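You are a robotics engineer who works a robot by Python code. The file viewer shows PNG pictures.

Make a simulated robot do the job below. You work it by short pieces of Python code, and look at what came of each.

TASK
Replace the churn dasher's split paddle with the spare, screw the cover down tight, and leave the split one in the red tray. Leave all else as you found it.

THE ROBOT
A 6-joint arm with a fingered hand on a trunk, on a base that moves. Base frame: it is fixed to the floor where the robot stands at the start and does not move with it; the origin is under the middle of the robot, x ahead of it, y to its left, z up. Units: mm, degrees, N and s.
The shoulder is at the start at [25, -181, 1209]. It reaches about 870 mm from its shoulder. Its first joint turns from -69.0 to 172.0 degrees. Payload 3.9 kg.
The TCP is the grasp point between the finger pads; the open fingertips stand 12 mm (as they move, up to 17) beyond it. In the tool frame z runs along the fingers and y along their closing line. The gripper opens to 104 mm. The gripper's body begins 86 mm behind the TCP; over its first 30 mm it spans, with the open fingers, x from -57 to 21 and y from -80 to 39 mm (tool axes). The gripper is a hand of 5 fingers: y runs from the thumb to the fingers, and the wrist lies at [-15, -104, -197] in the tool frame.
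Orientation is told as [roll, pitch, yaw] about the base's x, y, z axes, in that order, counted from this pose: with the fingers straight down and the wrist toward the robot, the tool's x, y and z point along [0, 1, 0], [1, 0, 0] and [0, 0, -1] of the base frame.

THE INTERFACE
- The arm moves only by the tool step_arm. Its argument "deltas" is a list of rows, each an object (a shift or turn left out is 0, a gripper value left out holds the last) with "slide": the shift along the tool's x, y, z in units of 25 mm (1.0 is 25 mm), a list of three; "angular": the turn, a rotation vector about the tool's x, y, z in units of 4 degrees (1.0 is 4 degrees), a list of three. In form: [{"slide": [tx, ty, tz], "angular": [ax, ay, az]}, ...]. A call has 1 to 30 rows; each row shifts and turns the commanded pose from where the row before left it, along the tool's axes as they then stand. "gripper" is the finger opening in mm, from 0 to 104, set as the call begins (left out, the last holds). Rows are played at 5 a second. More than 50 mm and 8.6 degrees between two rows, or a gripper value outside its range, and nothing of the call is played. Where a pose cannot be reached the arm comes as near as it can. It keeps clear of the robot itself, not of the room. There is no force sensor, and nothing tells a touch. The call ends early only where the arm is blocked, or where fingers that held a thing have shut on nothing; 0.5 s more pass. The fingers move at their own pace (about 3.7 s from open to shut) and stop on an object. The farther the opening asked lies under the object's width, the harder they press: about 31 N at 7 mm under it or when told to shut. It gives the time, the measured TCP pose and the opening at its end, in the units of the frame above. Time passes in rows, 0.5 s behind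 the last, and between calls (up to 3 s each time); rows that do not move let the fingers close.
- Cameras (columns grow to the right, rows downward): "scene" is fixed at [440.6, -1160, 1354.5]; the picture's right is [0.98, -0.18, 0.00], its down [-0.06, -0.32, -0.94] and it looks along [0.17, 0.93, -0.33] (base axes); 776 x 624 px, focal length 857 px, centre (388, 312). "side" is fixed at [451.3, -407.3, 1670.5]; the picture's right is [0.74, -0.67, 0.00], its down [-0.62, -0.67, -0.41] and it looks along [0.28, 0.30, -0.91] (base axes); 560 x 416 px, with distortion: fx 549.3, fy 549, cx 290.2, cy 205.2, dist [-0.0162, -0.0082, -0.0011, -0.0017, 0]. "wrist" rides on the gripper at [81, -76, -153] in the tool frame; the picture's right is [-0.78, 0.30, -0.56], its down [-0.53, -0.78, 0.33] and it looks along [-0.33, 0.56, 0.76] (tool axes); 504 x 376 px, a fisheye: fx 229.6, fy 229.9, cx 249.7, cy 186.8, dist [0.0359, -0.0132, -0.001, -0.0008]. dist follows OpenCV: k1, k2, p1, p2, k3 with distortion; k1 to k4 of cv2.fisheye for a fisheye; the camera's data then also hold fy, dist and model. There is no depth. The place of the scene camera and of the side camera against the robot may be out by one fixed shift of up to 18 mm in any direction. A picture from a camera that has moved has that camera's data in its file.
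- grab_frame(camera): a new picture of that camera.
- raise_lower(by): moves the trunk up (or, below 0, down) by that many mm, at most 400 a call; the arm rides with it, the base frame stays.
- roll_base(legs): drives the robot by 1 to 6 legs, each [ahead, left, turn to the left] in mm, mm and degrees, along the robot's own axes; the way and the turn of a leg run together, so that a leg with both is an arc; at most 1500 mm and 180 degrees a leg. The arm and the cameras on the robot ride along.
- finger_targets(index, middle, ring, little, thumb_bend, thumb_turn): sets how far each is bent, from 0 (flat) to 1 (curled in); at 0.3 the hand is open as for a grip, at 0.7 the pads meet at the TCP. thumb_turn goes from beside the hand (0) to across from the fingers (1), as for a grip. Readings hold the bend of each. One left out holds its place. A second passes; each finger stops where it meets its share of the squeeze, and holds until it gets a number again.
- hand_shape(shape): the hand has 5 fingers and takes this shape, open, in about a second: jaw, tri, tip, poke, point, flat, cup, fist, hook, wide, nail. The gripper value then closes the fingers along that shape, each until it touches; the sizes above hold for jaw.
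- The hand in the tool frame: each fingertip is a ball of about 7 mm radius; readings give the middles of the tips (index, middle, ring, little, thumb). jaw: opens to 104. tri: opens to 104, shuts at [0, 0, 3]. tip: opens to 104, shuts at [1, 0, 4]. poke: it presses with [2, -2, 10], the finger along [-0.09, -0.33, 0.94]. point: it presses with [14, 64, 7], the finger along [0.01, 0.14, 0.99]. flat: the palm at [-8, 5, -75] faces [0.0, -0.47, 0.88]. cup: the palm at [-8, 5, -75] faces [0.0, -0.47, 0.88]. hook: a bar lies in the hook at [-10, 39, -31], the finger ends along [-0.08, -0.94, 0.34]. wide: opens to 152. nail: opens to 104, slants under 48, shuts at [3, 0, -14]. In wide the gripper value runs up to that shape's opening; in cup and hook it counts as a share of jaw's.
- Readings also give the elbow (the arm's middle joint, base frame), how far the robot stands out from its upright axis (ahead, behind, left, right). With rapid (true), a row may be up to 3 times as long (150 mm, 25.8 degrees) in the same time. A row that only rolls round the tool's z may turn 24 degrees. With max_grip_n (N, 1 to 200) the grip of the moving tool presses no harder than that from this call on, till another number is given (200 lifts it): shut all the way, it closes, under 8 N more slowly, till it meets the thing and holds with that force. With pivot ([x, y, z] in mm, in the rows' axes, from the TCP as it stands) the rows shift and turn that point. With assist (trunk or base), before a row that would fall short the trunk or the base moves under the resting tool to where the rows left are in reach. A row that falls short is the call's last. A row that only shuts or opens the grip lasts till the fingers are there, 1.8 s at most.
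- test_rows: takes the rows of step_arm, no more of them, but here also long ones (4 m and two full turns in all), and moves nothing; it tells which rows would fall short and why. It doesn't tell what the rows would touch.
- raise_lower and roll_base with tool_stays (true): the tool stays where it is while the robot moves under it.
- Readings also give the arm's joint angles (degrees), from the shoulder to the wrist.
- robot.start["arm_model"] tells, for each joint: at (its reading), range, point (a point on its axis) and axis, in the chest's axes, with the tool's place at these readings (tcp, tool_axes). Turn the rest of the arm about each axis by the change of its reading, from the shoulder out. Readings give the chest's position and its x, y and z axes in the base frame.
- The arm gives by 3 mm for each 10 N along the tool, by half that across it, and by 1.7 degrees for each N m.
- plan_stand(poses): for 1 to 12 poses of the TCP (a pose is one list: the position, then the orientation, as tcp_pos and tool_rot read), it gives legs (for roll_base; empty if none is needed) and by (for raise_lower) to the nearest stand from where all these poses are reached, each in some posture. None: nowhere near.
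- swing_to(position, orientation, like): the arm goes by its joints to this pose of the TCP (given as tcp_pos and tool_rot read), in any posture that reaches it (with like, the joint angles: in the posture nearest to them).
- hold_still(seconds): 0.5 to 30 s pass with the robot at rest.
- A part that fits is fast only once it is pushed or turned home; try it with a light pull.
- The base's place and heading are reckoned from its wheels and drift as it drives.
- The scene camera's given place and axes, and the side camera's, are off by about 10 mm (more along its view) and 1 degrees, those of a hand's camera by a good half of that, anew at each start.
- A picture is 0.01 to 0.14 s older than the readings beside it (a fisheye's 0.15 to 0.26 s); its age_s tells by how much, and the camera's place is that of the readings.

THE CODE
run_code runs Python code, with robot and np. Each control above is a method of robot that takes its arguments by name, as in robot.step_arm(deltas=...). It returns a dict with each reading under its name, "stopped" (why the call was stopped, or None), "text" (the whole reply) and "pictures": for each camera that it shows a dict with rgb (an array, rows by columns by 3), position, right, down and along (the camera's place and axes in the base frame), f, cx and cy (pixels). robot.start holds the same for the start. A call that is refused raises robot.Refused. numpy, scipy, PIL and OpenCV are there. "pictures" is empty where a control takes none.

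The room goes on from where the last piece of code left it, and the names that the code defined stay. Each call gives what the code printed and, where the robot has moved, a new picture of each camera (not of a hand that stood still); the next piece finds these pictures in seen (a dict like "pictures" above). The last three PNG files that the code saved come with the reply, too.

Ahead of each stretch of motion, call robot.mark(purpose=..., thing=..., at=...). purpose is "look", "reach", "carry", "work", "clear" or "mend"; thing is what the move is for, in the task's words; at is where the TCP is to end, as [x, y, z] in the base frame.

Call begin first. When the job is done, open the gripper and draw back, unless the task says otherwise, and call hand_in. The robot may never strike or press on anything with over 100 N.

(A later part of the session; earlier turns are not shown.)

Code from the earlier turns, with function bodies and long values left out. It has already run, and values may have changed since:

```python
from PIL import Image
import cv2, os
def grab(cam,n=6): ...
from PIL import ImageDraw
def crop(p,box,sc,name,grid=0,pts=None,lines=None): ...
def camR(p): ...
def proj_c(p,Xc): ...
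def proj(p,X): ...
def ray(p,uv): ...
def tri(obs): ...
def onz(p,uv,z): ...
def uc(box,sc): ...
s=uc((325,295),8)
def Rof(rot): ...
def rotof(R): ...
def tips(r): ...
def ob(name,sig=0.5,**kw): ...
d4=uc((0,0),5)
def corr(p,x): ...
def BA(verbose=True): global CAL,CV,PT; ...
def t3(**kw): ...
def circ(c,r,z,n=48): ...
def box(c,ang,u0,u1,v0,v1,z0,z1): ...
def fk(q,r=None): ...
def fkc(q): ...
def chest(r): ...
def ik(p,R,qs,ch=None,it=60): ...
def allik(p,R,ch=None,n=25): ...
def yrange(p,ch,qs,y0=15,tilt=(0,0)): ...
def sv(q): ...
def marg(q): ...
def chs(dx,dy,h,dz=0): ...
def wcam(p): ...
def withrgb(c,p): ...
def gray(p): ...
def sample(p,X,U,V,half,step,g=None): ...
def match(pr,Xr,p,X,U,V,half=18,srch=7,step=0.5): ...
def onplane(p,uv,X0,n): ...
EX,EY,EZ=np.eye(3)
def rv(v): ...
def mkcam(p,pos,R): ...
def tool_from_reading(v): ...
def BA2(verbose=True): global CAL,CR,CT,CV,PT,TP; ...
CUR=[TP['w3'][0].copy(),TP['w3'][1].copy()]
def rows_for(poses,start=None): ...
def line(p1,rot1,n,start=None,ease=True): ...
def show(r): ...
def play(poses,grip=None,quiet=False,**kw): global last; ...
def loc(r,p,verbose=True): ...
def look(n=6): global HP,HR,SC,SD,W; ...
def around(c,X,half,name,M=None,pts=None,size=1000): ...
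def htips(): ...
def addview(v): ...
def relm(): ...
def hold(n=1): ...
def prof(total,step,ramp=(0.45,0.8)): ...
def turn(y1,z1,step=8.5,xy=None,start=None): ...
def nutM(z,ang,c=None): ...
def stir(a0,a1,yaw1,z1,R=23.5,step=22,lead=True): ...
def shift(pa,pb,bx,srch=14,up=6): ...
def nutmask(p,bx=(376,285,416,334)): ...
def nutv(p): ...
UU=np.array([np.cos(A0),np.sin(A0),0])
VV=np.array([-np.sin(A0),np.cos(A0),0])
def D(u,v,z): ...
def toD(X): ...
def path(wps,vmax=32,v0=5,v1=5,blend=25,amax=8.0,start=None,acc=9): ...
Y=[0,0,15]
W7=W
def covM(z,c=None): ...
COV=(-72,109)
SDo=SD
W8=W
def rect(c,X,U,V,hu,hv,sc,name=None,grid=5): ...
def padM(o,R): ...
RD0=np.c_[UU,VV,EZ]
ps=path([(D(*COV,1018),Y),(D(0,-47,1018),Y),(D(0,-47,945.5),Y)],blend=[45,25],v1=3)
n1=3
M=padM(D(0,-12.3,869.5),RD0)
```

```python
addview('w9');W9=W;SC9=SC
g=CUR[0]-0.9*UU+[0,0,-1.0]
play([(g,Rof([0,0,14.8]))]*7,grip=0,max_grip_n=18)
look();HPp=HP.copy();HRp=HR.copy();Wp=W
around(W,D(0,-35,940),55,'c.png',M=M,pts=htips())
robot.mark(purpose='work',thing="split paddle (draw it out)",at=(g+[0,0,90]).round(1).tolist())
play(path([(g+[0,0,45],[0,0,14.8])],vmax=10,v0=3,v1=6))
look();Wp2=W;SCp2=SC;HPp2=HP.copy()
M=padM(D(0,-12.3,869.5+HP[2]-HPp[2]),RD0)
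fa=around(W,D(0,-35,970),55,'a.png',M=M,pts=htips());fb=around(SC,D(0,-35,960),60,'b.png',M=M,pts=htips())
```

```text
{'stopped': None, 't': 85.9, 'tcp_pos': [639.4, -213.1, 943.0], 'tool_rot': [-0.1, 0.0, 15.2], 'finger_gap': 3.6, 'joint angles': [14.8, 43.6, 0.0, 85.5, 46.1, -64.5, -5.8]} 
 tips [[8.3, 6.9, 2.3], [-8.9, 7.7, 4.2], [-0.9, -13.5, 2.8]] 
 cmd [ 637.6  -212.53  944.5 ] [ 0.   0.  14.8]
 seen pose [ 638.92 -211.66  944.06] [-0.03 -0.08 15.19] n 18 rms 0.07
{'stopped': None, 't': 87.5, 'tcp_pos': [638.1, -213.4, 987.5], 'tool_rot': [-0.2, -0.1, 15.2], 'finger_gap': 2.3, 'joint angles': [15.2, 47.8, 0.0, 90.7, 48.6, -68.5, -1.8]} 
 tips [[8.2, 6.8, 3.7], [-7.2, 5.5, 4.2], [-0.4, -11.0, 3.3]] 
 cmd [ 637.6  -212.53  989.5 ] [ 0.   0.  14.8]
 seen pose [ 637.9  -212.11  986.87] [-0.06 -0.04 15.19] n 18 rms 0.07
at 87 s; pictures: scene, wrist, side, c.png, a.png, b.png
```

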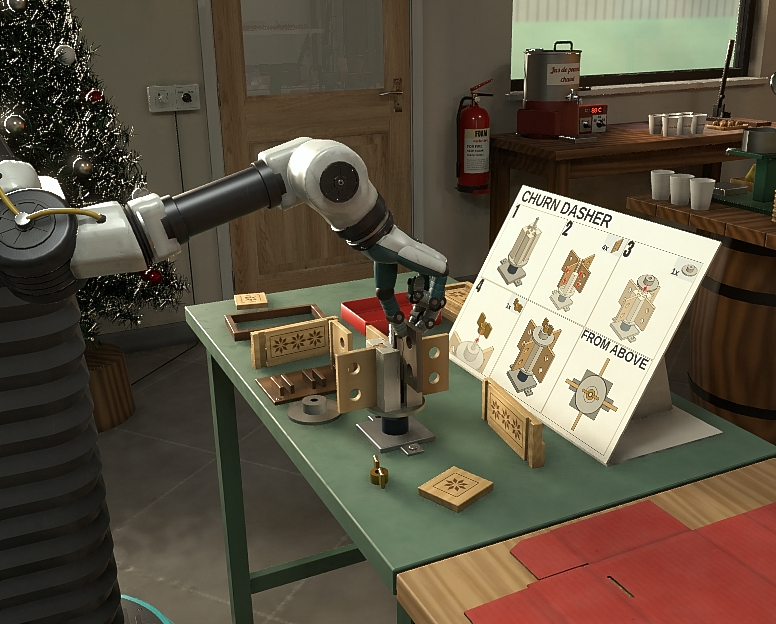

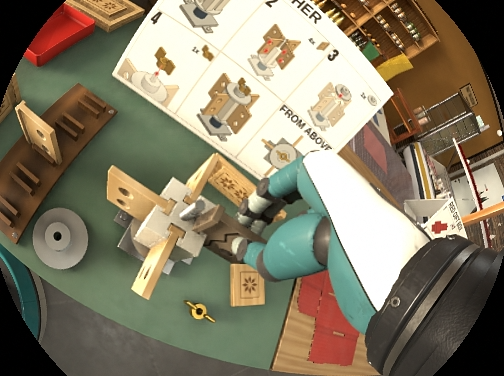

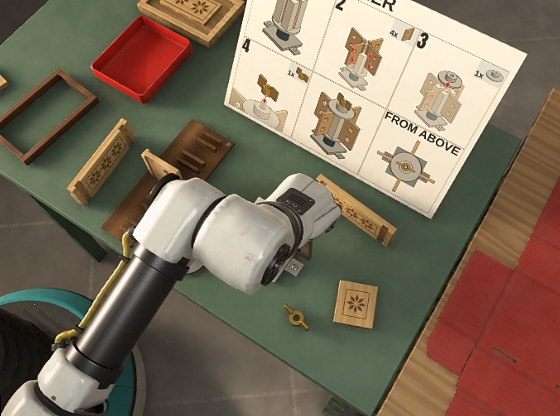

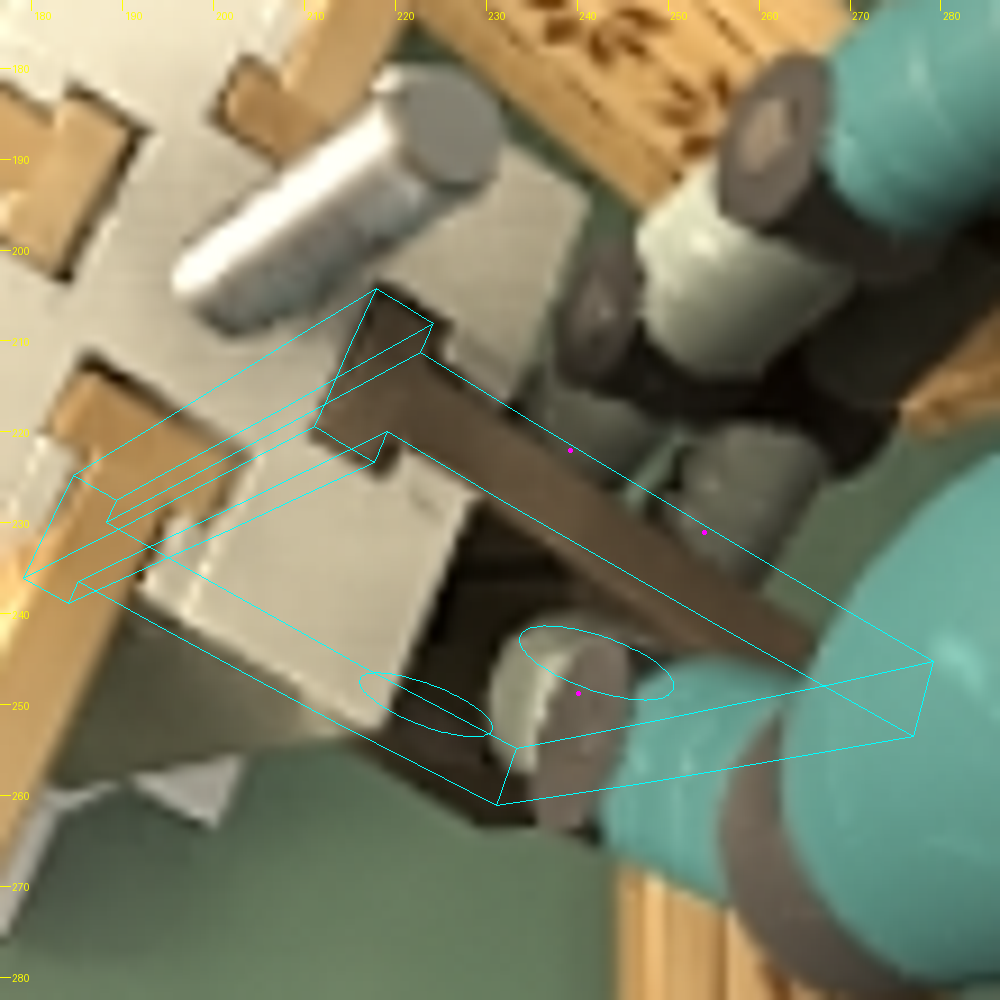

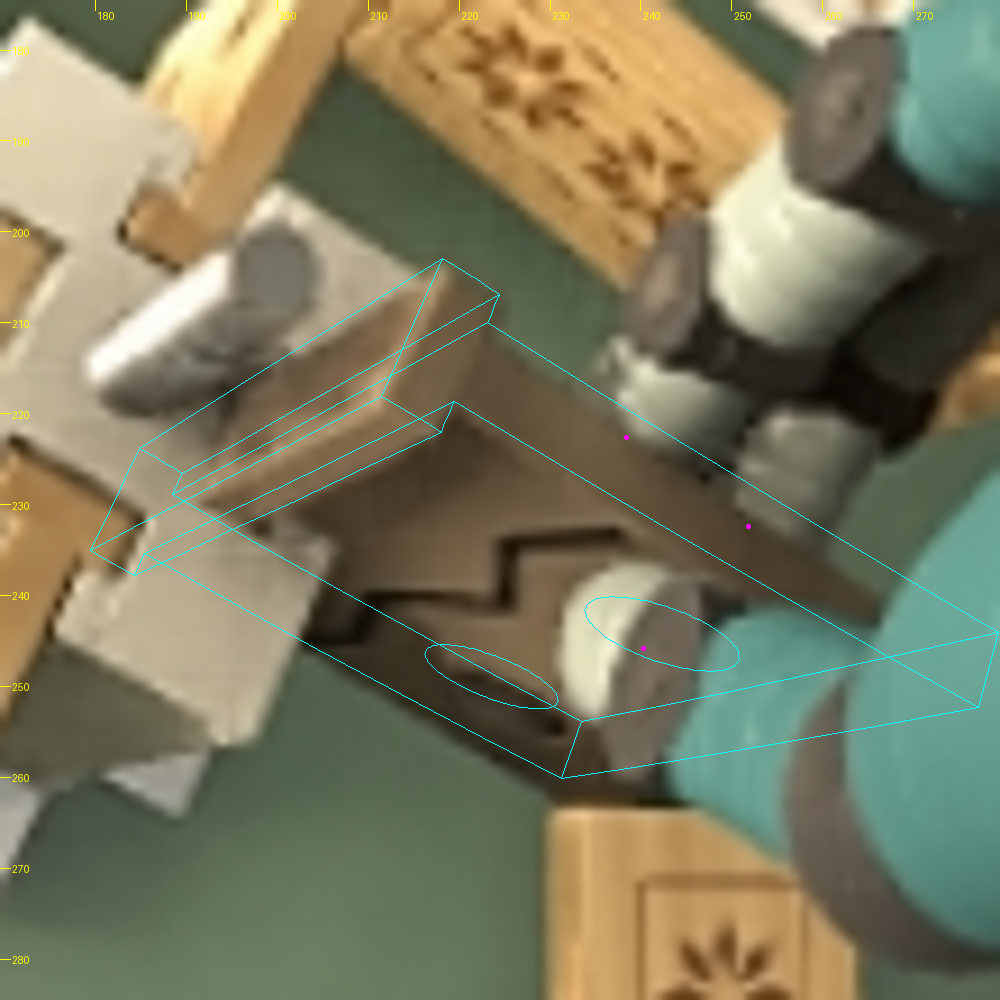

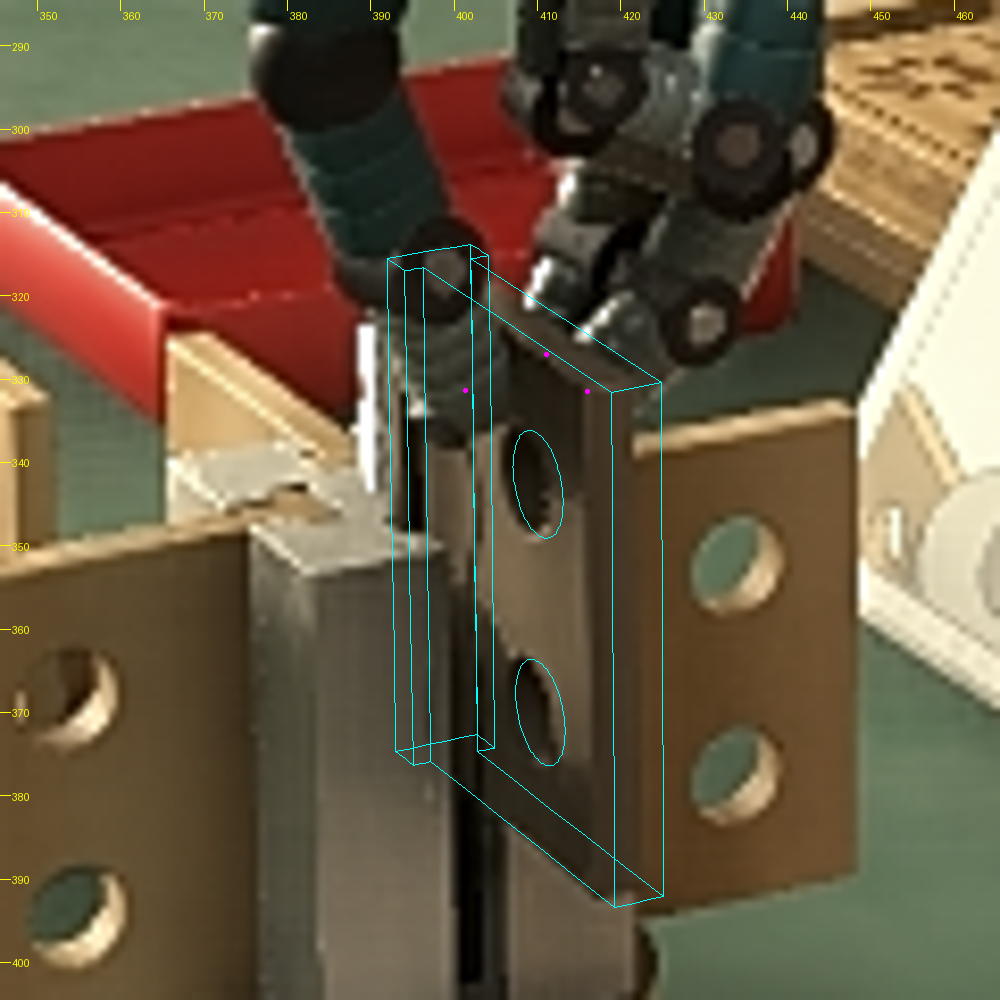

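```python
robot.mark(purpose='work',thing="split paddle (draw it out)",at=(g+[0,0,92]).round(1).tolist())
play(path([(g+[0,0,92]+1.0*UU,[0,0,15])],vmax=10,v0=5,v1=6))
look();Wp3=W;SCp3=SC;SDp3=SD;HPp3=HP.copy();HRp3=HR.copy();addview('w10')
M=padM(D(0,-12.3,869.5+HP[2]-HPp[2]),RD0)
fa=around(W,D(0,-35,990),55,'a.png',M=M,pts=htips());fb=around(SC,D(0,-35,990),60,'b.png',M=M,pts=htips())
for n,uv in dict(a=d4(455,333),b=d4(707,75),c=d4(953,207),d=d4(707,482)).items(): print(n,toD(onz(CV['side'],uv,851)))
print(toD(t3(scene=s(327,216),side=d4(707,480))[0]),toD(t3(scene=s(925,108),side=d4(951,207))[0]))
rect(CV['side'],D(100,330,851),-VV,-UU,250,240,2,'c.png',grid=20)
```

```text
{'stopped': None, 't': 88.9, 'tcp_pos': [638.0, -213.1, 1035.8], 'tool_rot': [-0.1, -0.1, 15.2], 'finger_gap': 3.1, 'joint angles': [17.9, 51.4, 0.0, 94.4, 51.4, -73.5, 1.3]} 
 tips [[9.3, 7.3, 3.2], [-10.3, 5.7, 3.7], [-0.4, -11.0, 3.3]] 
 cmd [ 638.56 -212.27 1036.5 ] [ 0.  0. 15.]
 seen pose [ 638.1  -211.04 1032.72] [-0.05  0.07 15.16] n 24 rms 0.10
a [117.43 461.21 851.  ]
b [262.32 459.98 851.  ]
c [260.75 341.76 851.  ]
d [114.99 341.97 851.  ]
[114.4  342.44 851.43] [259.35 341.82 851.99]
at 89 s; pictures: scene, wrist, side, a.png, b.png, c.png
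```

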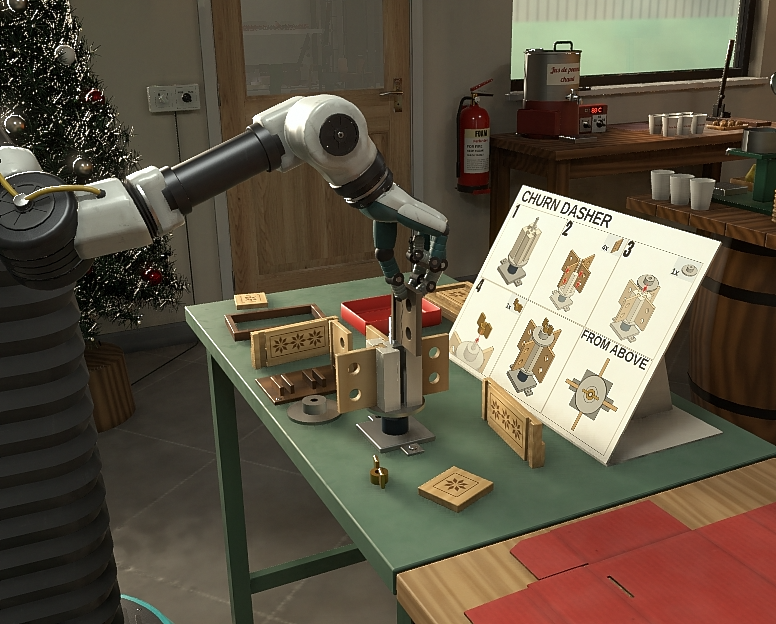

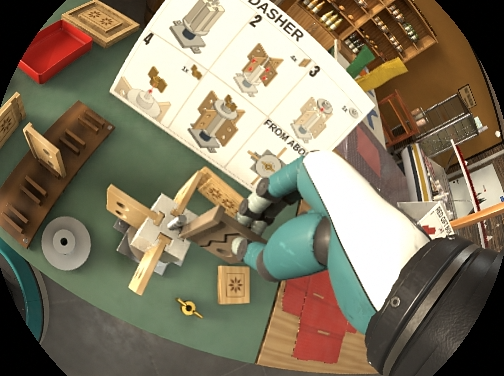

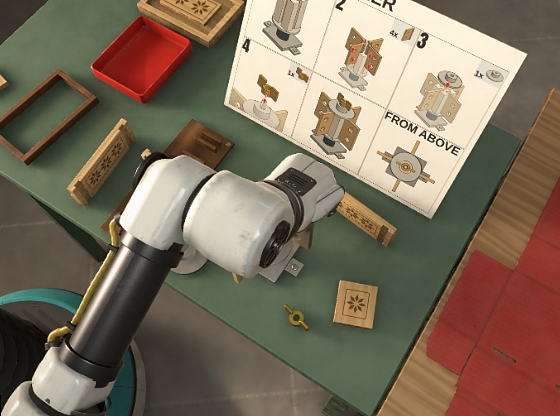

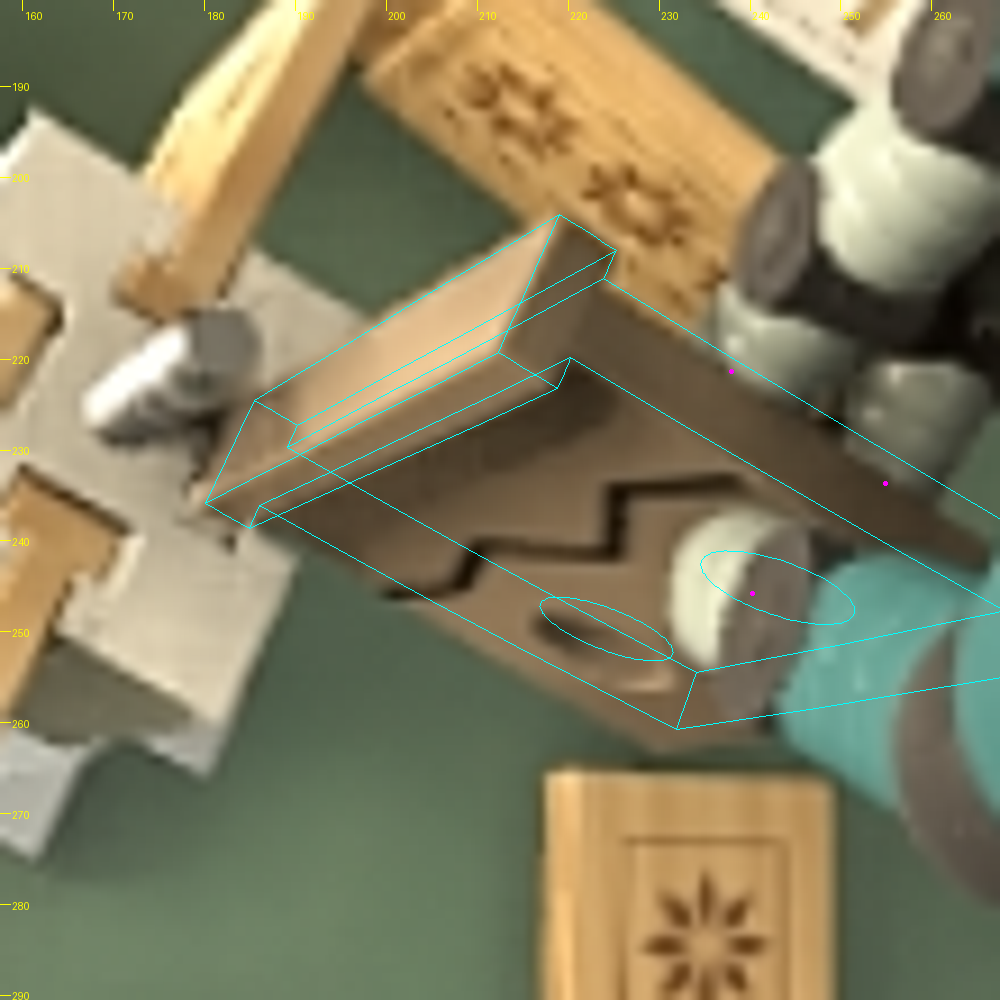

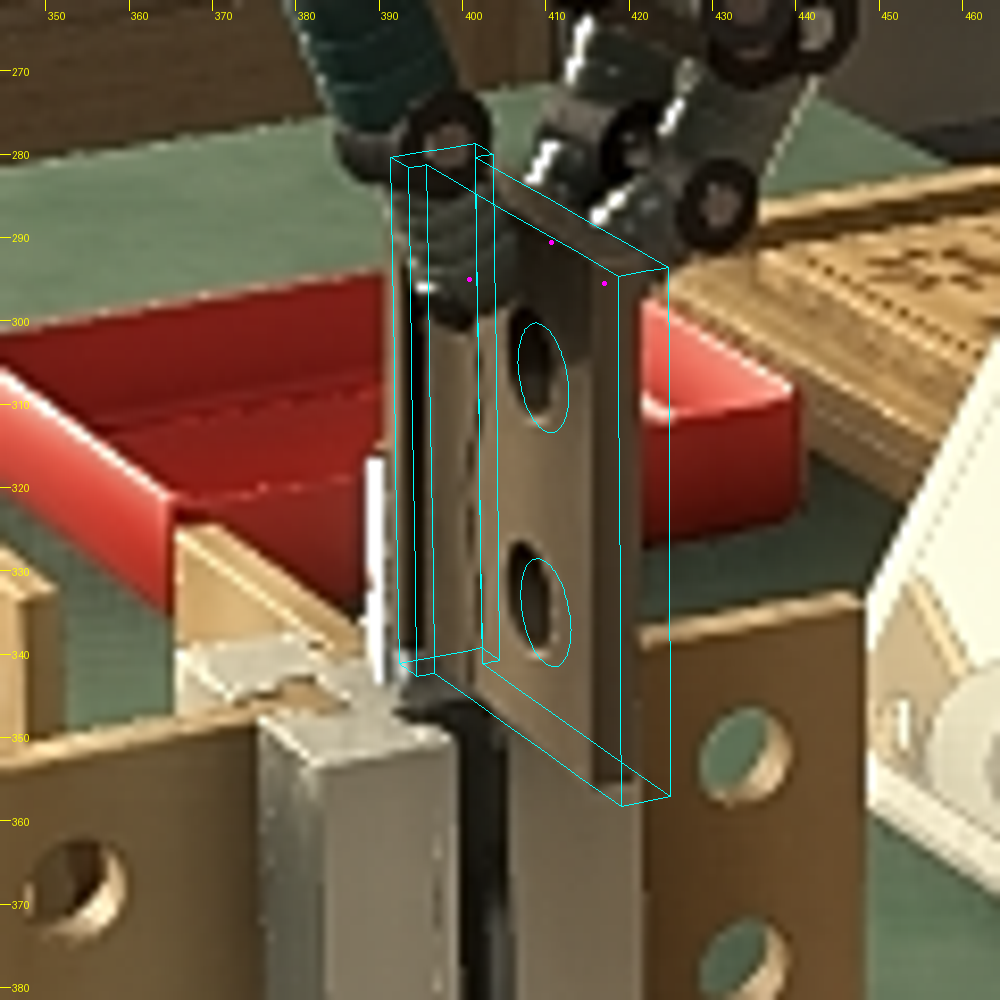

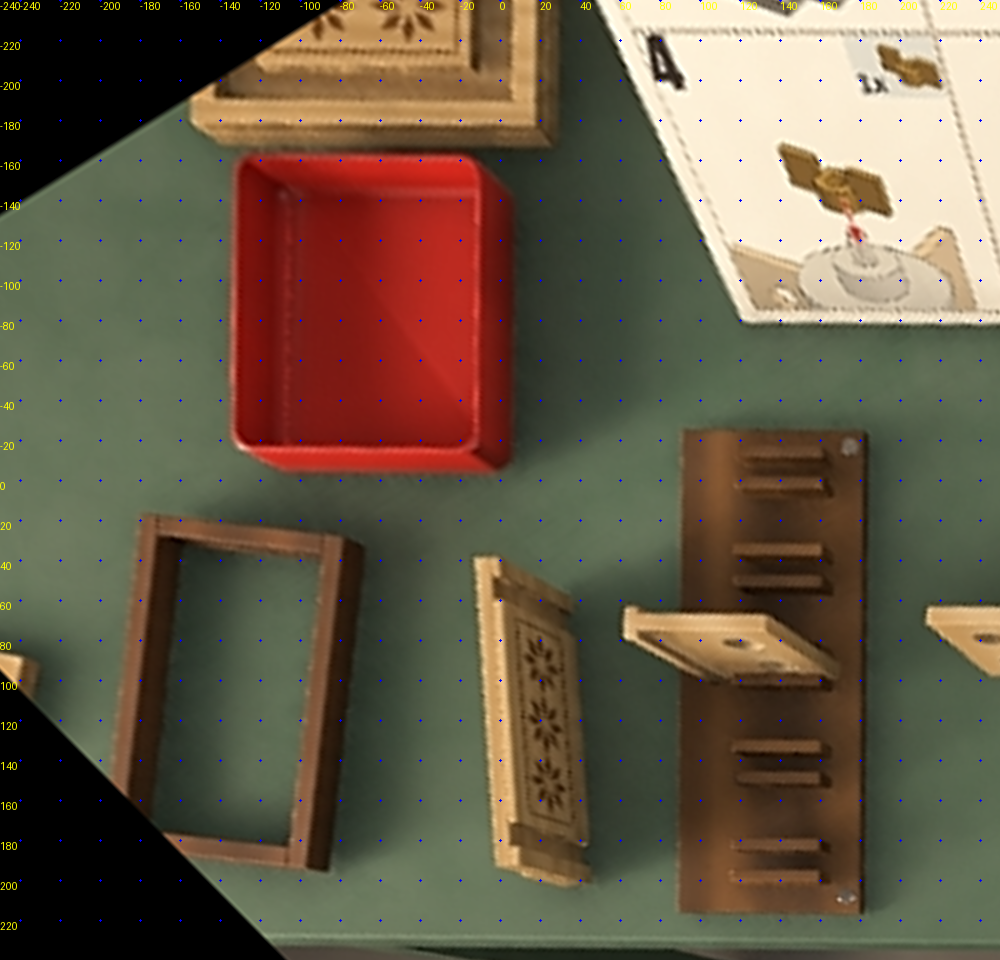

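```python
look()
def onDrot(p,y=15): return [0,p,y]
Rt=Rof([0,-25,15]);print(toD(D(0,0,0)+Rt[:,2]))
FOOT=D(243,403,823)
tcp_f=FOOT-Rt@np.array([0,-9,74.6]);print(toD(tcp_f))
ps=path([(CUR[0]+[0,0,50],Y),(D(60,140,1070),[0,-8,15]),(D(205,403,990),[0,-25,15]),(tcp_f+[0,0,6],[0,-25,15])],blend=[10,80,50],vmax=40,v1=4)
print(len(ps),robot.test_rows(deltas=rows_for(ps+[(D(175,403,850),Rt)]))['text'])
q=np.array(last['joint angles']);CH=chest(last)
for p,R in ps+[(D(175,403,850),Rt)]:
    q,e=ik(p,R,q,CH);print(toD(p).round(),q.round(),int(e),int(sv(q)),toD(fk(q,last)[2][[3,5]]).round().tolist())
```

```text
seen pose [ 638.11 -211.04 1032.71] [-0.05  0.07 15.16] n 24 rms 0.10
[ 0.42  0.   -0.91]
[219.63 403.   894.41]
20 would fall short: row 13, 14, 15, 16, 17, 18, 19, 20, 21 (row 13: the arm would meet the robot's body; short by 8.0 mm and 0.0 degrees; the last pose is in reach with the trunk moved by -400.0 mm; with assist the robot looks for a place from which the rows are in reach)
fingertips at the last pose, as now bent (base frame): [[694.0, 278.0, 848.0], [699.0, 259.0, 846.0], [665.0, 235.0, 906.0], [665.0, 222.0, 909.0], [681.0, 265.0, 840.0]]
[   0.  -47. 1046.] [ 19.  52.   0.  94.  52. -74.   1.] 0 73 [[-394.0, 19.0, 1148.0], [-104.0, -62.0, 1243.0]]
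[   0.  -47. 1063.] [ 21.  53.   0.  94.  53. -76.   2.] 0 70 [[-391.0, 15.0, 1155.0], [-104.0, -62.0, 1260.0]]
[   2.  -41. 1086.] [ 23.  53.   0.  96.  53. -79.   3.] 0 68 [[-386.0, 14.0, 1161.0], [-103.0, -56.0, 1282.0]]
[  12.   -9. 1083.] [ 23.  48.   0. 100.  48. -81.   6.] 0 75 [[-376.0, 31.0, 1141.0], [-98.0, -24.0, 1277.0]]
[  24.   28. 1080.] [ 24.  42.   0. 103.  41. -83.   7.] 0 84 [[-362.0, 58.0, 1118.0], [-91.0, 13.0, 1271.0]]
[  36.   65. 1077.] [ 25.  34.   0. 105.  34. -86.   7.] 0 93 [[-346.0, 92.0, 1096.0], [-85.0, 50.0, 1265.0]]
[  48.  101. 1073.] [ 26.  26.   0. 106.  26. -87.   5.] 0 102 [[-329.0, 132.0, 1077.0], [-77.0, 86.0, 1257.0]]
[  63.  136. 1067.] [ 27.  18.   0. 106.  18. -87.   3.] 0 112 [[-315.0, 176.0, 1065.0], [-68.0, 121.0, 1248.0]]
[  78.  171. 1059.] [ 27.  10.   0. 104.  11. -84.   1.] 0 121 [[-306.0, 219.0, 1057.0], [-59.0, 156.0, 1235.0]]
[  95.  204. 1050.] [ 28.   3.   0. 101.   4. -80.  -1.] 0 129 [[-301.0, 259.0, 1054.0], [-48.0, 189.0, 1221.0]]
[ 113.  237. 1041.] [ 28.  -3.   0.  98.  -1. -74.  -2.] 0 135 [[-298.0, 294.0, 1055.0], [-36.0, 222.0, 1206.0]]
[ 131.  270. 1031.] [ 29.  -9.   0.  93.  -7. -68.  -2.] 0 135 [[-297.0, 324.0, 1059.0], [-24.0, 255.0, 1190.0]]
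[ 149.  302. 1021.] [ 29. -13.   0.  87. -11. -61.  -1.] 0 129 [[-295.0, 350.0, 1066.0], [-12.0, 287.0, 1175.0]]
[ 167.  335. 1011.] [ 30. -17.   0.  81. -16. -54.   1.] 0 115 [[-292.0, 370.0, 1074.0], [0.0, 320.0, 1159.0]]
[ 186.  368. 1000.] [ 32. -20.   0.  73. -22. -46.   5.] 0 97 [[-288.0, 386.0, 1083.0], [13.0, 353.0, 1142.0]]
[202. 394. 979.] [ 33. -21.   0.  63. -28. -36.  12.] 0 73 [[-282.0, 392.0, 1090.0], [24.0, 379.0, 1114.0]]
[212. 403. 949.] [ 35. -20.   0.  53. -34. -29.  20.] 0 55 [[-273.0, 386.0, 1095.0], [34.0, 388.0, 1084.0]]
[216. 403. 925.] [ 37. -18.   0.  45. -39. -24.  28.] 0 41 [[-267.0, 379.0, 1098.0], [38.0, 388.0, 1059.0]]
[218. 403. 908.] [ 38. -17.   0.  39. -46. -19.  36.] 0 30 [[-260.0, 372.0, 1101.0], [40.0, 388.0, 1043.0]]
[220. 403. 900.] [ 39. -17.   0.  35. -51. -17.  42.] 0 25 [[-256.0, 368.0, 1104.0], [42.0, 388.0, 1035.0]]
[175. 403. 850.] [ 30. -16.   0.  39. -62. -13.  52.] 0 19 [[-295.0, 366.0, 1070.0], [-3.0, 388.0, 985.0]]
at 89 s; pictures: scene, wrist, side
```

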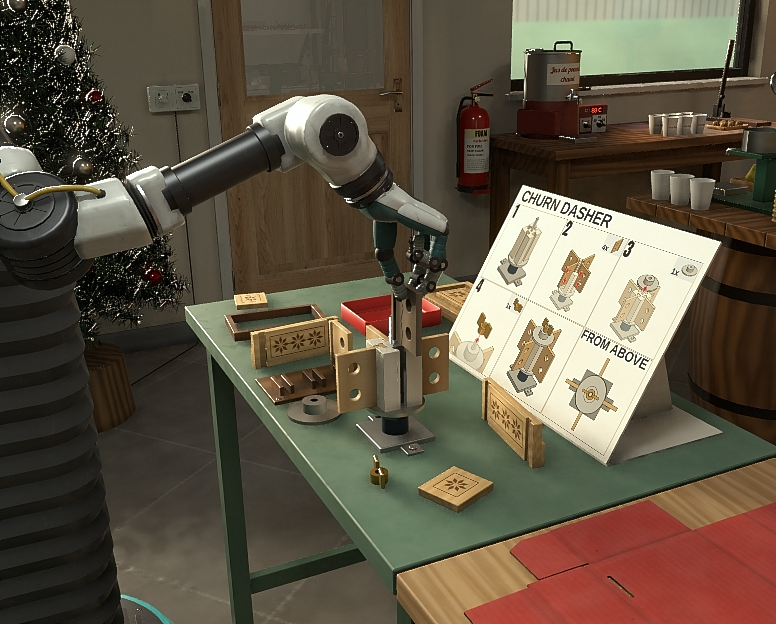

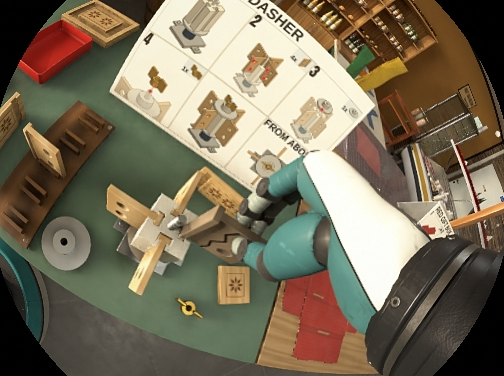

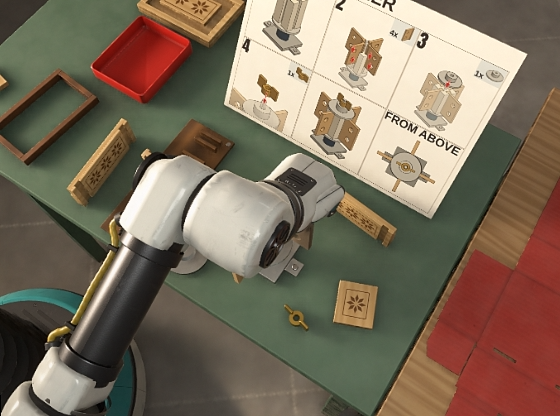

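```python
YT=[0,-25,37];Rt=Rof(YT)
FOOT=D(232,410,823)
tcp_f=FOOT-Rt@np.array([0,-9,74.6]);print(toD(tcp_f))
EE=np.array([np.cos(np.radians(37)),np.sin(np.radians(37)),0])
THo=np.array([0,-26,3.])
lay=[(FOOT-r_*np.sin(np.radians(a))*EE+r_*np.cos(np.radians(a))*EZ-Rt@THo,Rt) for a,r_ in[(42,74),(48,74.5),(55,75),(62,75.5),(69,76),(75,77),(79,79),(80.3,84),(81,89),(81.2,92)]]
ps=path([(CUR[0]+[0,0,50],Y),(D(60,140,1070),[0,-8,23]),(D(203,398,985),YT),(tcp_f+[0,0,6],YT)],blend=[10,80,50],vmax=40,v1=4)
print(len(ps),robot.test_rows(deltas=rows_for(ps+lay[::2]+lay[-1:]))['text'])
q=np.array(last['joint angles']);CH=chest(last)
for p,R in ps+lay:
    q,e=ik(p,R,q,CH);print(toD(p).round(),q.round(),int(e),int(sv(q)),toD(fk(q,last)[2][[3,5]]).round().tolist())
```

```text
[210.33 401.25 894.41]
20 every row is in reach
fingertips at the last pose, as now bent (base frame): [[689.0, 259.0, 848.0], [700.0, 243.0, 847.0], [678.0, 208.0, 906.0], [682.0, 196.0, 910.0], [681.0, 242.0, 841.0]]
[   0.  -47. 1045.] [ 19.  52.   0.  94.  52. -74.   1.] 0 73 [[-394.0, 19.0, 1148.0], [-104.0, -62.0, 1243.0]]
[   0.  -47. 1062.] [ 21.  53.   0.  94.  53. -76.   2.] 0 70 [[-392.0, 15.0, 1155.0], [-104.0, -62.0, 1260.0]]
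[   2.  -42. 1085.] [ 23.  53.   0.  96.  53. -79.   3.] 0 68 [[-386.0, 13.0, 1161.0], [-103.0, -57.0, 1282.0]]
[  12.  -10. 1083.] [ 23.  49.   0.  99.  50. -81.   4.] 0 74 [[-377.0, 28.0, 1144.0], [-97.0, -29.0, 1278.0]]
[  23.   26. 1080.] [ 24.  43.   0. 102.  45. -82.   4.] 0 83 [[-364.0, 51.0, 1123.0], [-90.0, 4.0, 1271.0]]
[  35.   62. 1077.] [ 25.  36.   0. 104.  39. -84.   3.] 0 91 [[-349.0, 80.0, 1103.0], [-83.0, 37.0, 1265.0]]
[  47.   98. 1073.] [ 26.  29.   0. 105.  34. -86.   1.] 0 100 [[-334.0, 114.0, 1086.0], [-75.0, 69.0, 1258.0]]
[  61.  133. 1067.] [ 27.  22.   0. 105.  28. -86.  -2.] 0 110 [[-320.0, 152.0, 1072.0], [-66.0, 101.0, 1248.0]]
[  77.  167. 1059.] [ 28.  15.   0. 104.  23. -84.  -5.] 0 118 [[-310.0, 188.0, 1063.0], [-55.0, 129.0, 1236.0]]
[  93.  200. 1050.] [ 28.   9.   0. 101.  19. -81.  -8.] 0 127 [[-303.0, 222.0, 1059.0], [-44.0, 156.0, 1221.0]]
[ 111.  232. 1040.] [ 29.   4.   0.  98.  16. -77. -11.] 0 133 [[-297.0, 252.0, 1058.0], [-31.0, 183.0, 1205.0]]
[ 129.  264. 1029.] [ 30.  -1.   0.  94.  14. -72. -14.] 0 137 [[-292.0, 279.0, 1059.0], [-17.0, 209.0, 1189.0]]
[ 147.  296. 1018.] [ 30.  -5.   0.  89.  12. -67. -17.] 0 138 [[-287.0, 302.0, 1063.0], [-3.0, 235.0, 1173.0]]
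[ 164.  328. 1008.] [ 32.  -8.   0.  84.  11. -61. -20.] 0 135 [[-282.0, 321.0, 1069.0], [11.0, 261.0, 1156.0]]
[182. 360. 997.] [ 33. -11.   0.  78.  11. -55. -22.] 0 129 [[-276.0, 337.0, 1077.0], [26.0, 287.0, 1139.0]]
[198. 388. 978.] [ 35. -13.   0.  70.  13. -47. -26.] 0 115 [[-270.0, 346.0, 1084.0], [39.0, 308.0, 1112.0]]
[206. 399. 949.] [ 36. -13.   0.  62.  14. -41. -28.] 0 101 [[-264.0, 348.0, 1090.0], [47.0, 319.0, 1083.0]]
[208. 400. 924.] [ 37. -12.   0.  57.  16. -37. -30.] 0 89 [[-261.0, 345.0, 1092.0], [49.0, 320.0, 1059.0]]
[210. 401. 908.] [ 38. -12.   0.  53.  18. -33. -32.] 0 79 [[-257.0, 343.0, 1095.0], [50.0, 320.0, 1043.0]]
[210. 401. 900.] [ 38. -12.   0.  51.  19. -32. -33.] 0 74 [[-255.0, 341.0, 1096.0], [51.0, 321.0, 1035.0]]
[207. 400. 892.] [ 38. -12.   0.  50.  20. -31. -34.] 0 72 [[-257.0, 340.0, 1094.0], [47.0, 319.0, 1026.0]]
[201. 398. 887.] [ 36. -11.   0.  52.  21. -31. -34.] 0 73 [[-263.0, 339.0, 1089.0], [42.0, 317.0, 1021.0]]
[196. 395. 880.] [ 35. -11.   0.  53.  21. -31. -35.] 0 74 [[-268.0, 338.0, 1084.0], [36.0, 315.0, 1014.0]]
[191. 393. 872.] [ 34. -11.   0.  53.  22. -31. -36.] 0 73 [[-272.0, 337.0, 1080.0], [32.0, 313.0, 1007.0]]
[187. 392. 864.] [ 34. -11.   0.  53.  23. -30. -37.] 0 71 [[-274.0, 336.0, 1078.0], [28.0, 311.0, 999.0]]
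[184. 390. 857.] [ 33. -10.   0.  52.  24. -29. -38.] 0 68 [[-276.0, 334.0, 1076.0], [24.0, 310.0, 991.0]]
[181. 389. 852.] [ 33. -10.   0.  52.  25. -29. -39.] 0 67 [[-278.0, 333.0, 1074.0], [21.0, 309.0, 986.0]]
[176. 387. 851.] [ 31. -10.   0.  54.  25. -30. -39.] 0 70 [[-284.0, 333.0, 1070.0], [17.0, 307.0, 986.0]]
[171. 385. 851.] [ 30. -10.   0.  56.  25. -30. -39.] 0 73 [[-290.0, 333.0, 1066.0], [12.0, 305.0, 985.0]]
[168. 384. 851.] [ 30. -10.   0.  57.  25. -31. -38.] 0 75 [[-293.0, 333.0, 1064.0], [9.0, 304.0, 985.0]]
at 89 s; pictures: scene, wrist, side
```

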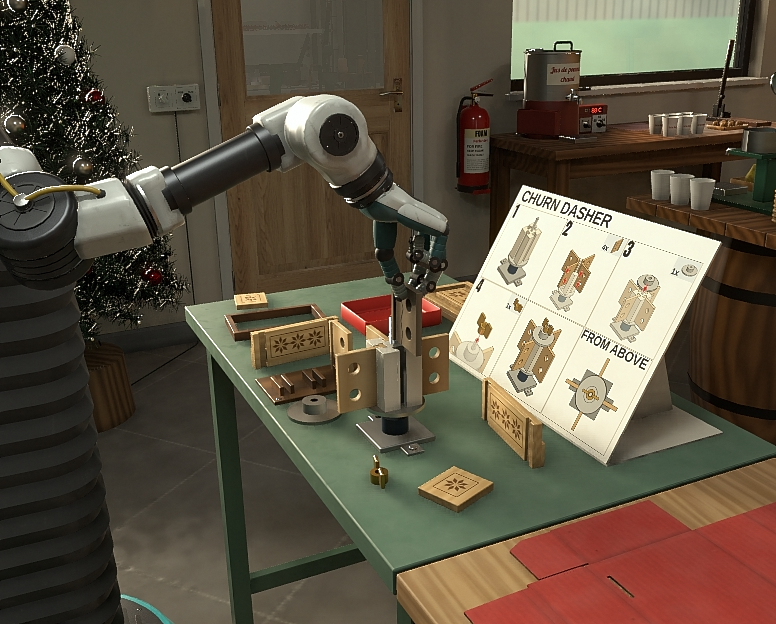

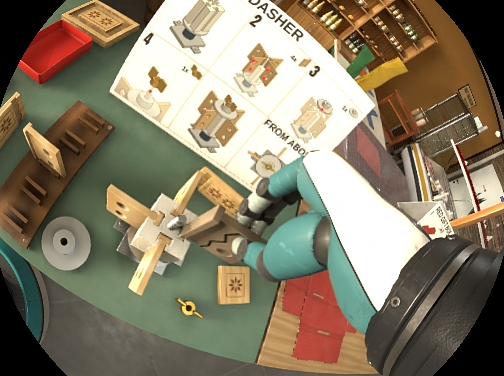

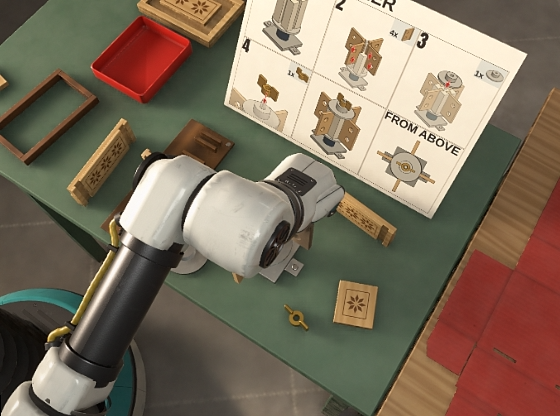

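```python
robot.mark(purpose='carry',thing="split paddle to the red tray",at=tcp_f.round(1).tolist())
play(ps)
look();addview('w11')
Rrel=HRp.T@RD0@rv([0,0,-3.5]);orel=HRp.T@(D(0,-12.3,869.5)-HPp)
M=padM(HP+HR@orel,HR@Rrel)+box(D(188,401,0),15,-73,73,-59,59,823,851)
print(min(l[:,2].min() for l in M[:2]))
fa=around(W,D(190,401,850),90,'a.png',M=M,pts=htips());fb=around(SC,D(190,401,870),65,'b.png',M=M,pts=htips());around(SD,D(190,401,850),60,'c.png',M=M,pts=htips())
```

```text
{'stopped': None, 't': 93.5, 'tcp_pos': [723.8, 274.6, 897.1], 'tool_rot': [0.1, -24.8, 37.2], 'finger_gap': 3.6, 'joint angles': [37.4, -11.9, 0.0, 52.1, 19.2, -32.4, -33.0]} 
 tips [[9.3, 7.3, 3.2], [-10.3, 5.7, 3.7], [-1.8, -10.6, 3.1]] 
 cmd [725.61 275.11 900.41] [  0. -25.  37.]
 seen pose [724.42 274.24 897.37] [  0.15 -24.85  37.11] n 2 rms 0.03
825.9113227522482
at 93 s; pictures: scene, wrist, side, a.png, b.png, c.png
```

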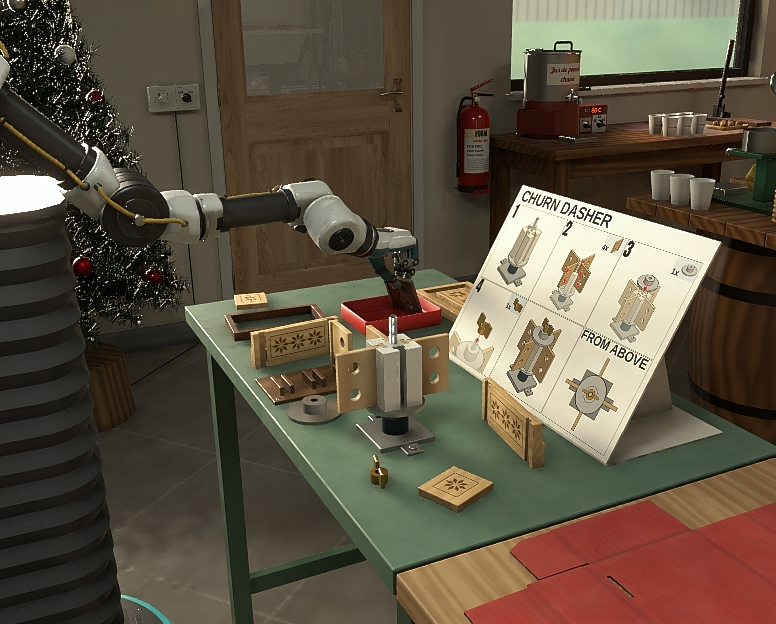

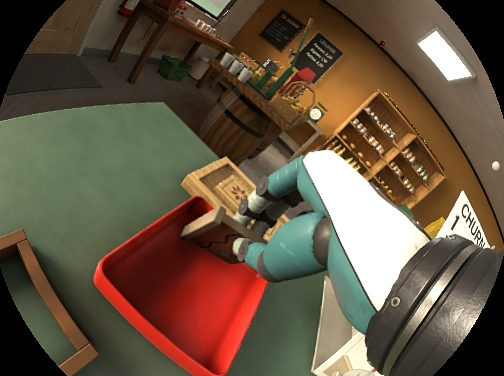

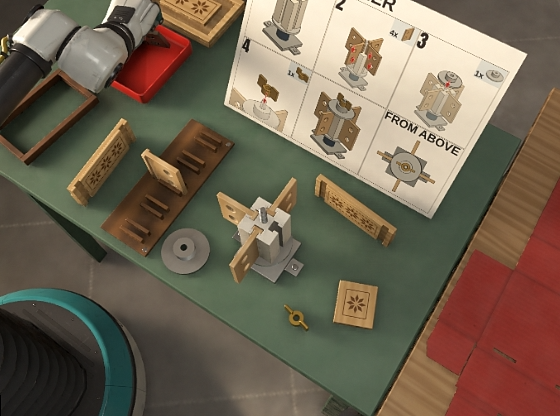

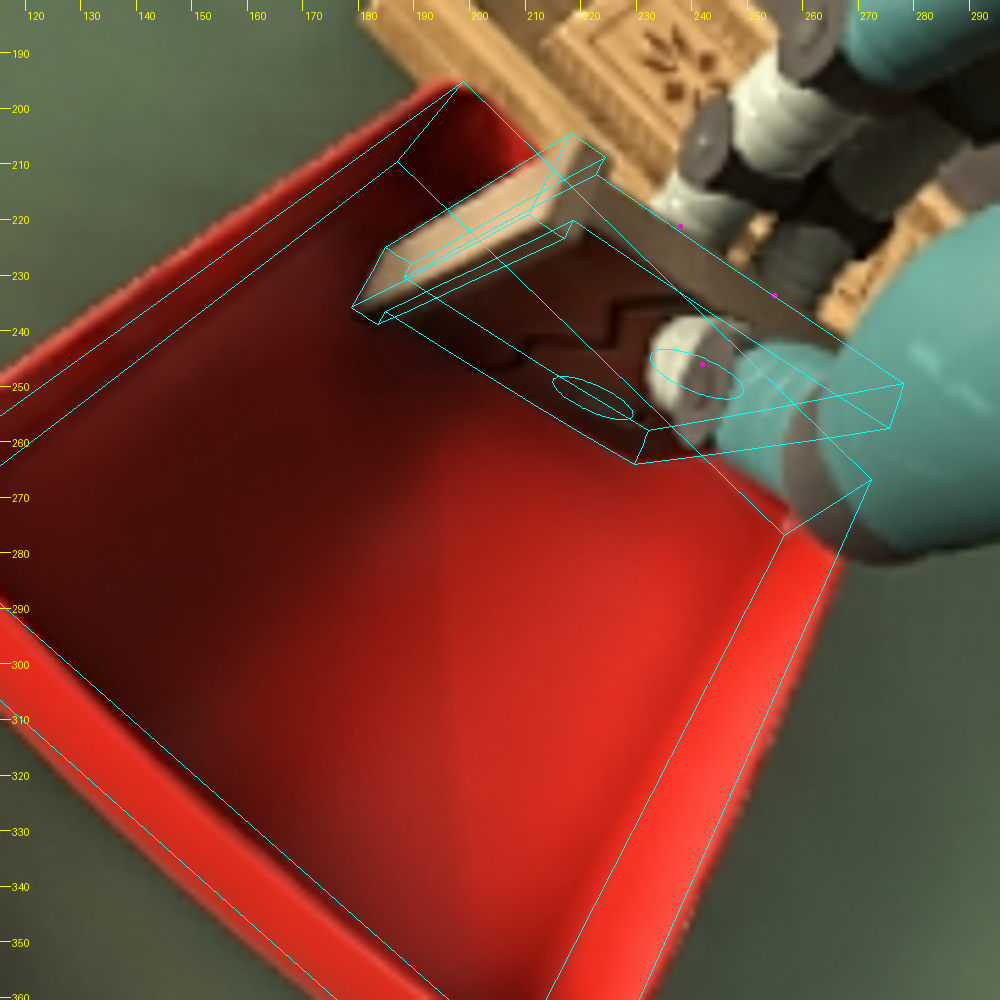

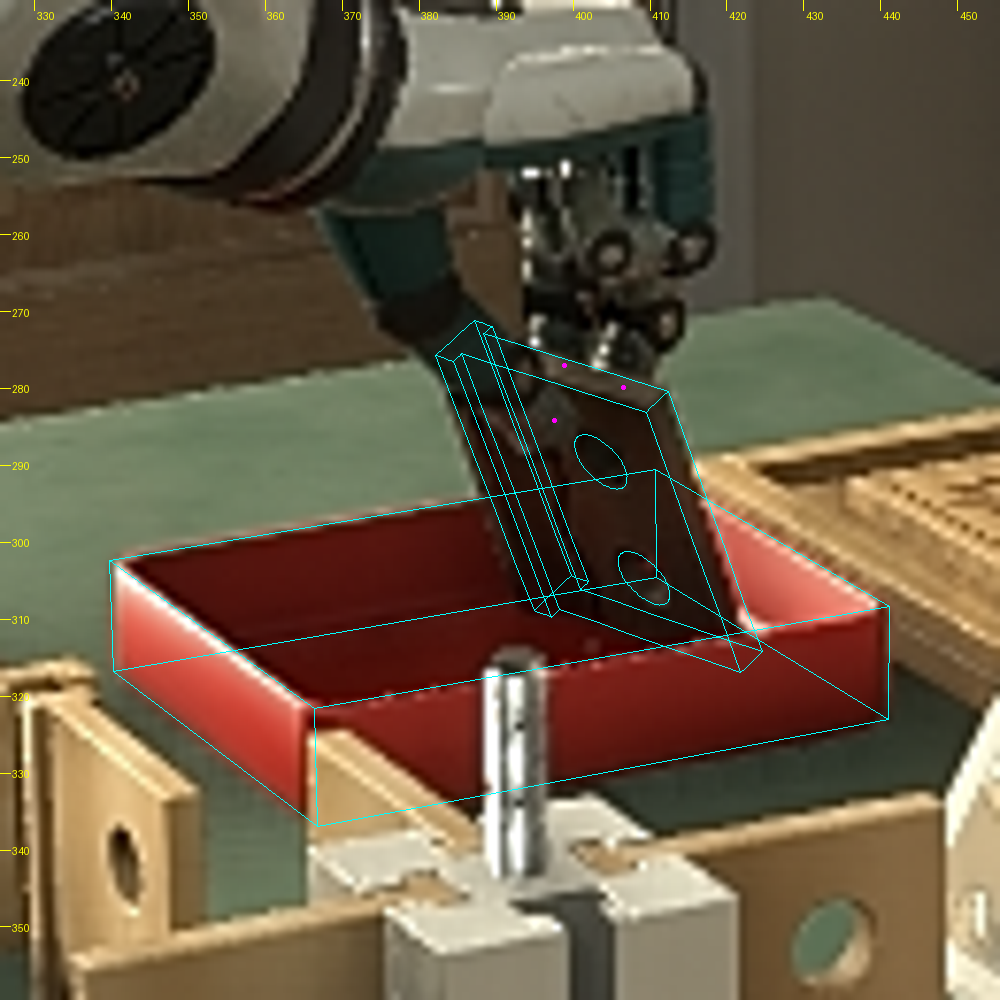

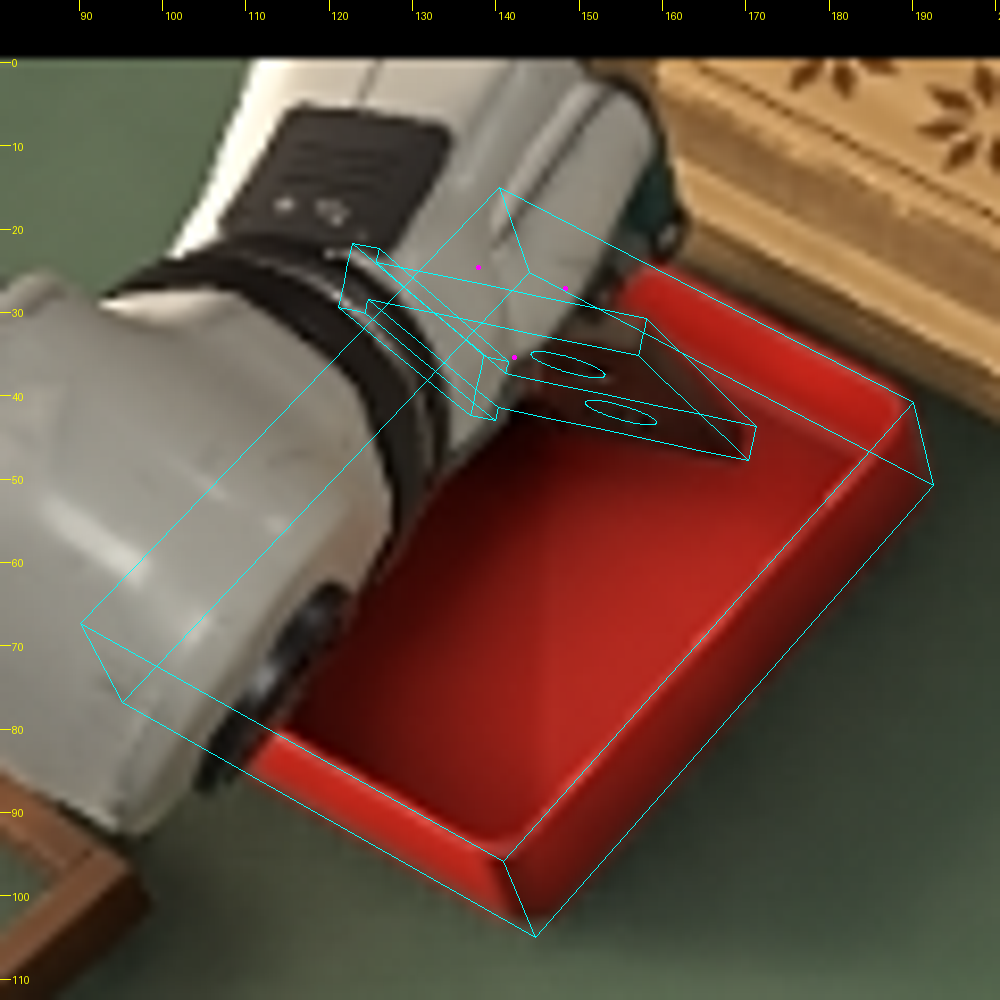

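```python
SCe=SC;SDe=SD
OFF=HP-CUR[0];CUR[0]=CUR[0]+OFF
robot.mark(purpose='carry',thing="split paddle (lay it flat in the red tray)",at=lay[-1][0].round(1).tolist())
play(line(tcp_f,YT,1),quiet=True)
play(hold(5)+lay,grip=36)
look()
fa=around(W,D(190,401,840),90,'a.png',pts=htips());fb=around(SC,D(170,401,850),65,'b.png',pts=htips());around(SD,D(190,401,850),60,'c.png',pts=htips())
```

```text
{'stopped': None, 't': 98.2, 'tcp_pos': [691.0, 249.0, 851.9], 'tool_rot': [0.1, -24.8, 37.2], 'finger_gap': 36.9, 'joint angles': [29.3, -10.4, 0.0, 58.2, 23.8, -31.5, -38.0]} 
 tips [[9.0, 24.5, 4.2], [-9.0, 24.3, 3.7], [0.3, -25.3, 3.7]] 
 cmd [689.48 247.88 850.78] [  0. -25.  37.]
 seen pose [690.96 249.51 852.36] [  0.15 -24.82  37.12] n 4 rms 0.07
at 98 s; pictures: scene, wrist, side, a.png, b.png, c.png
```

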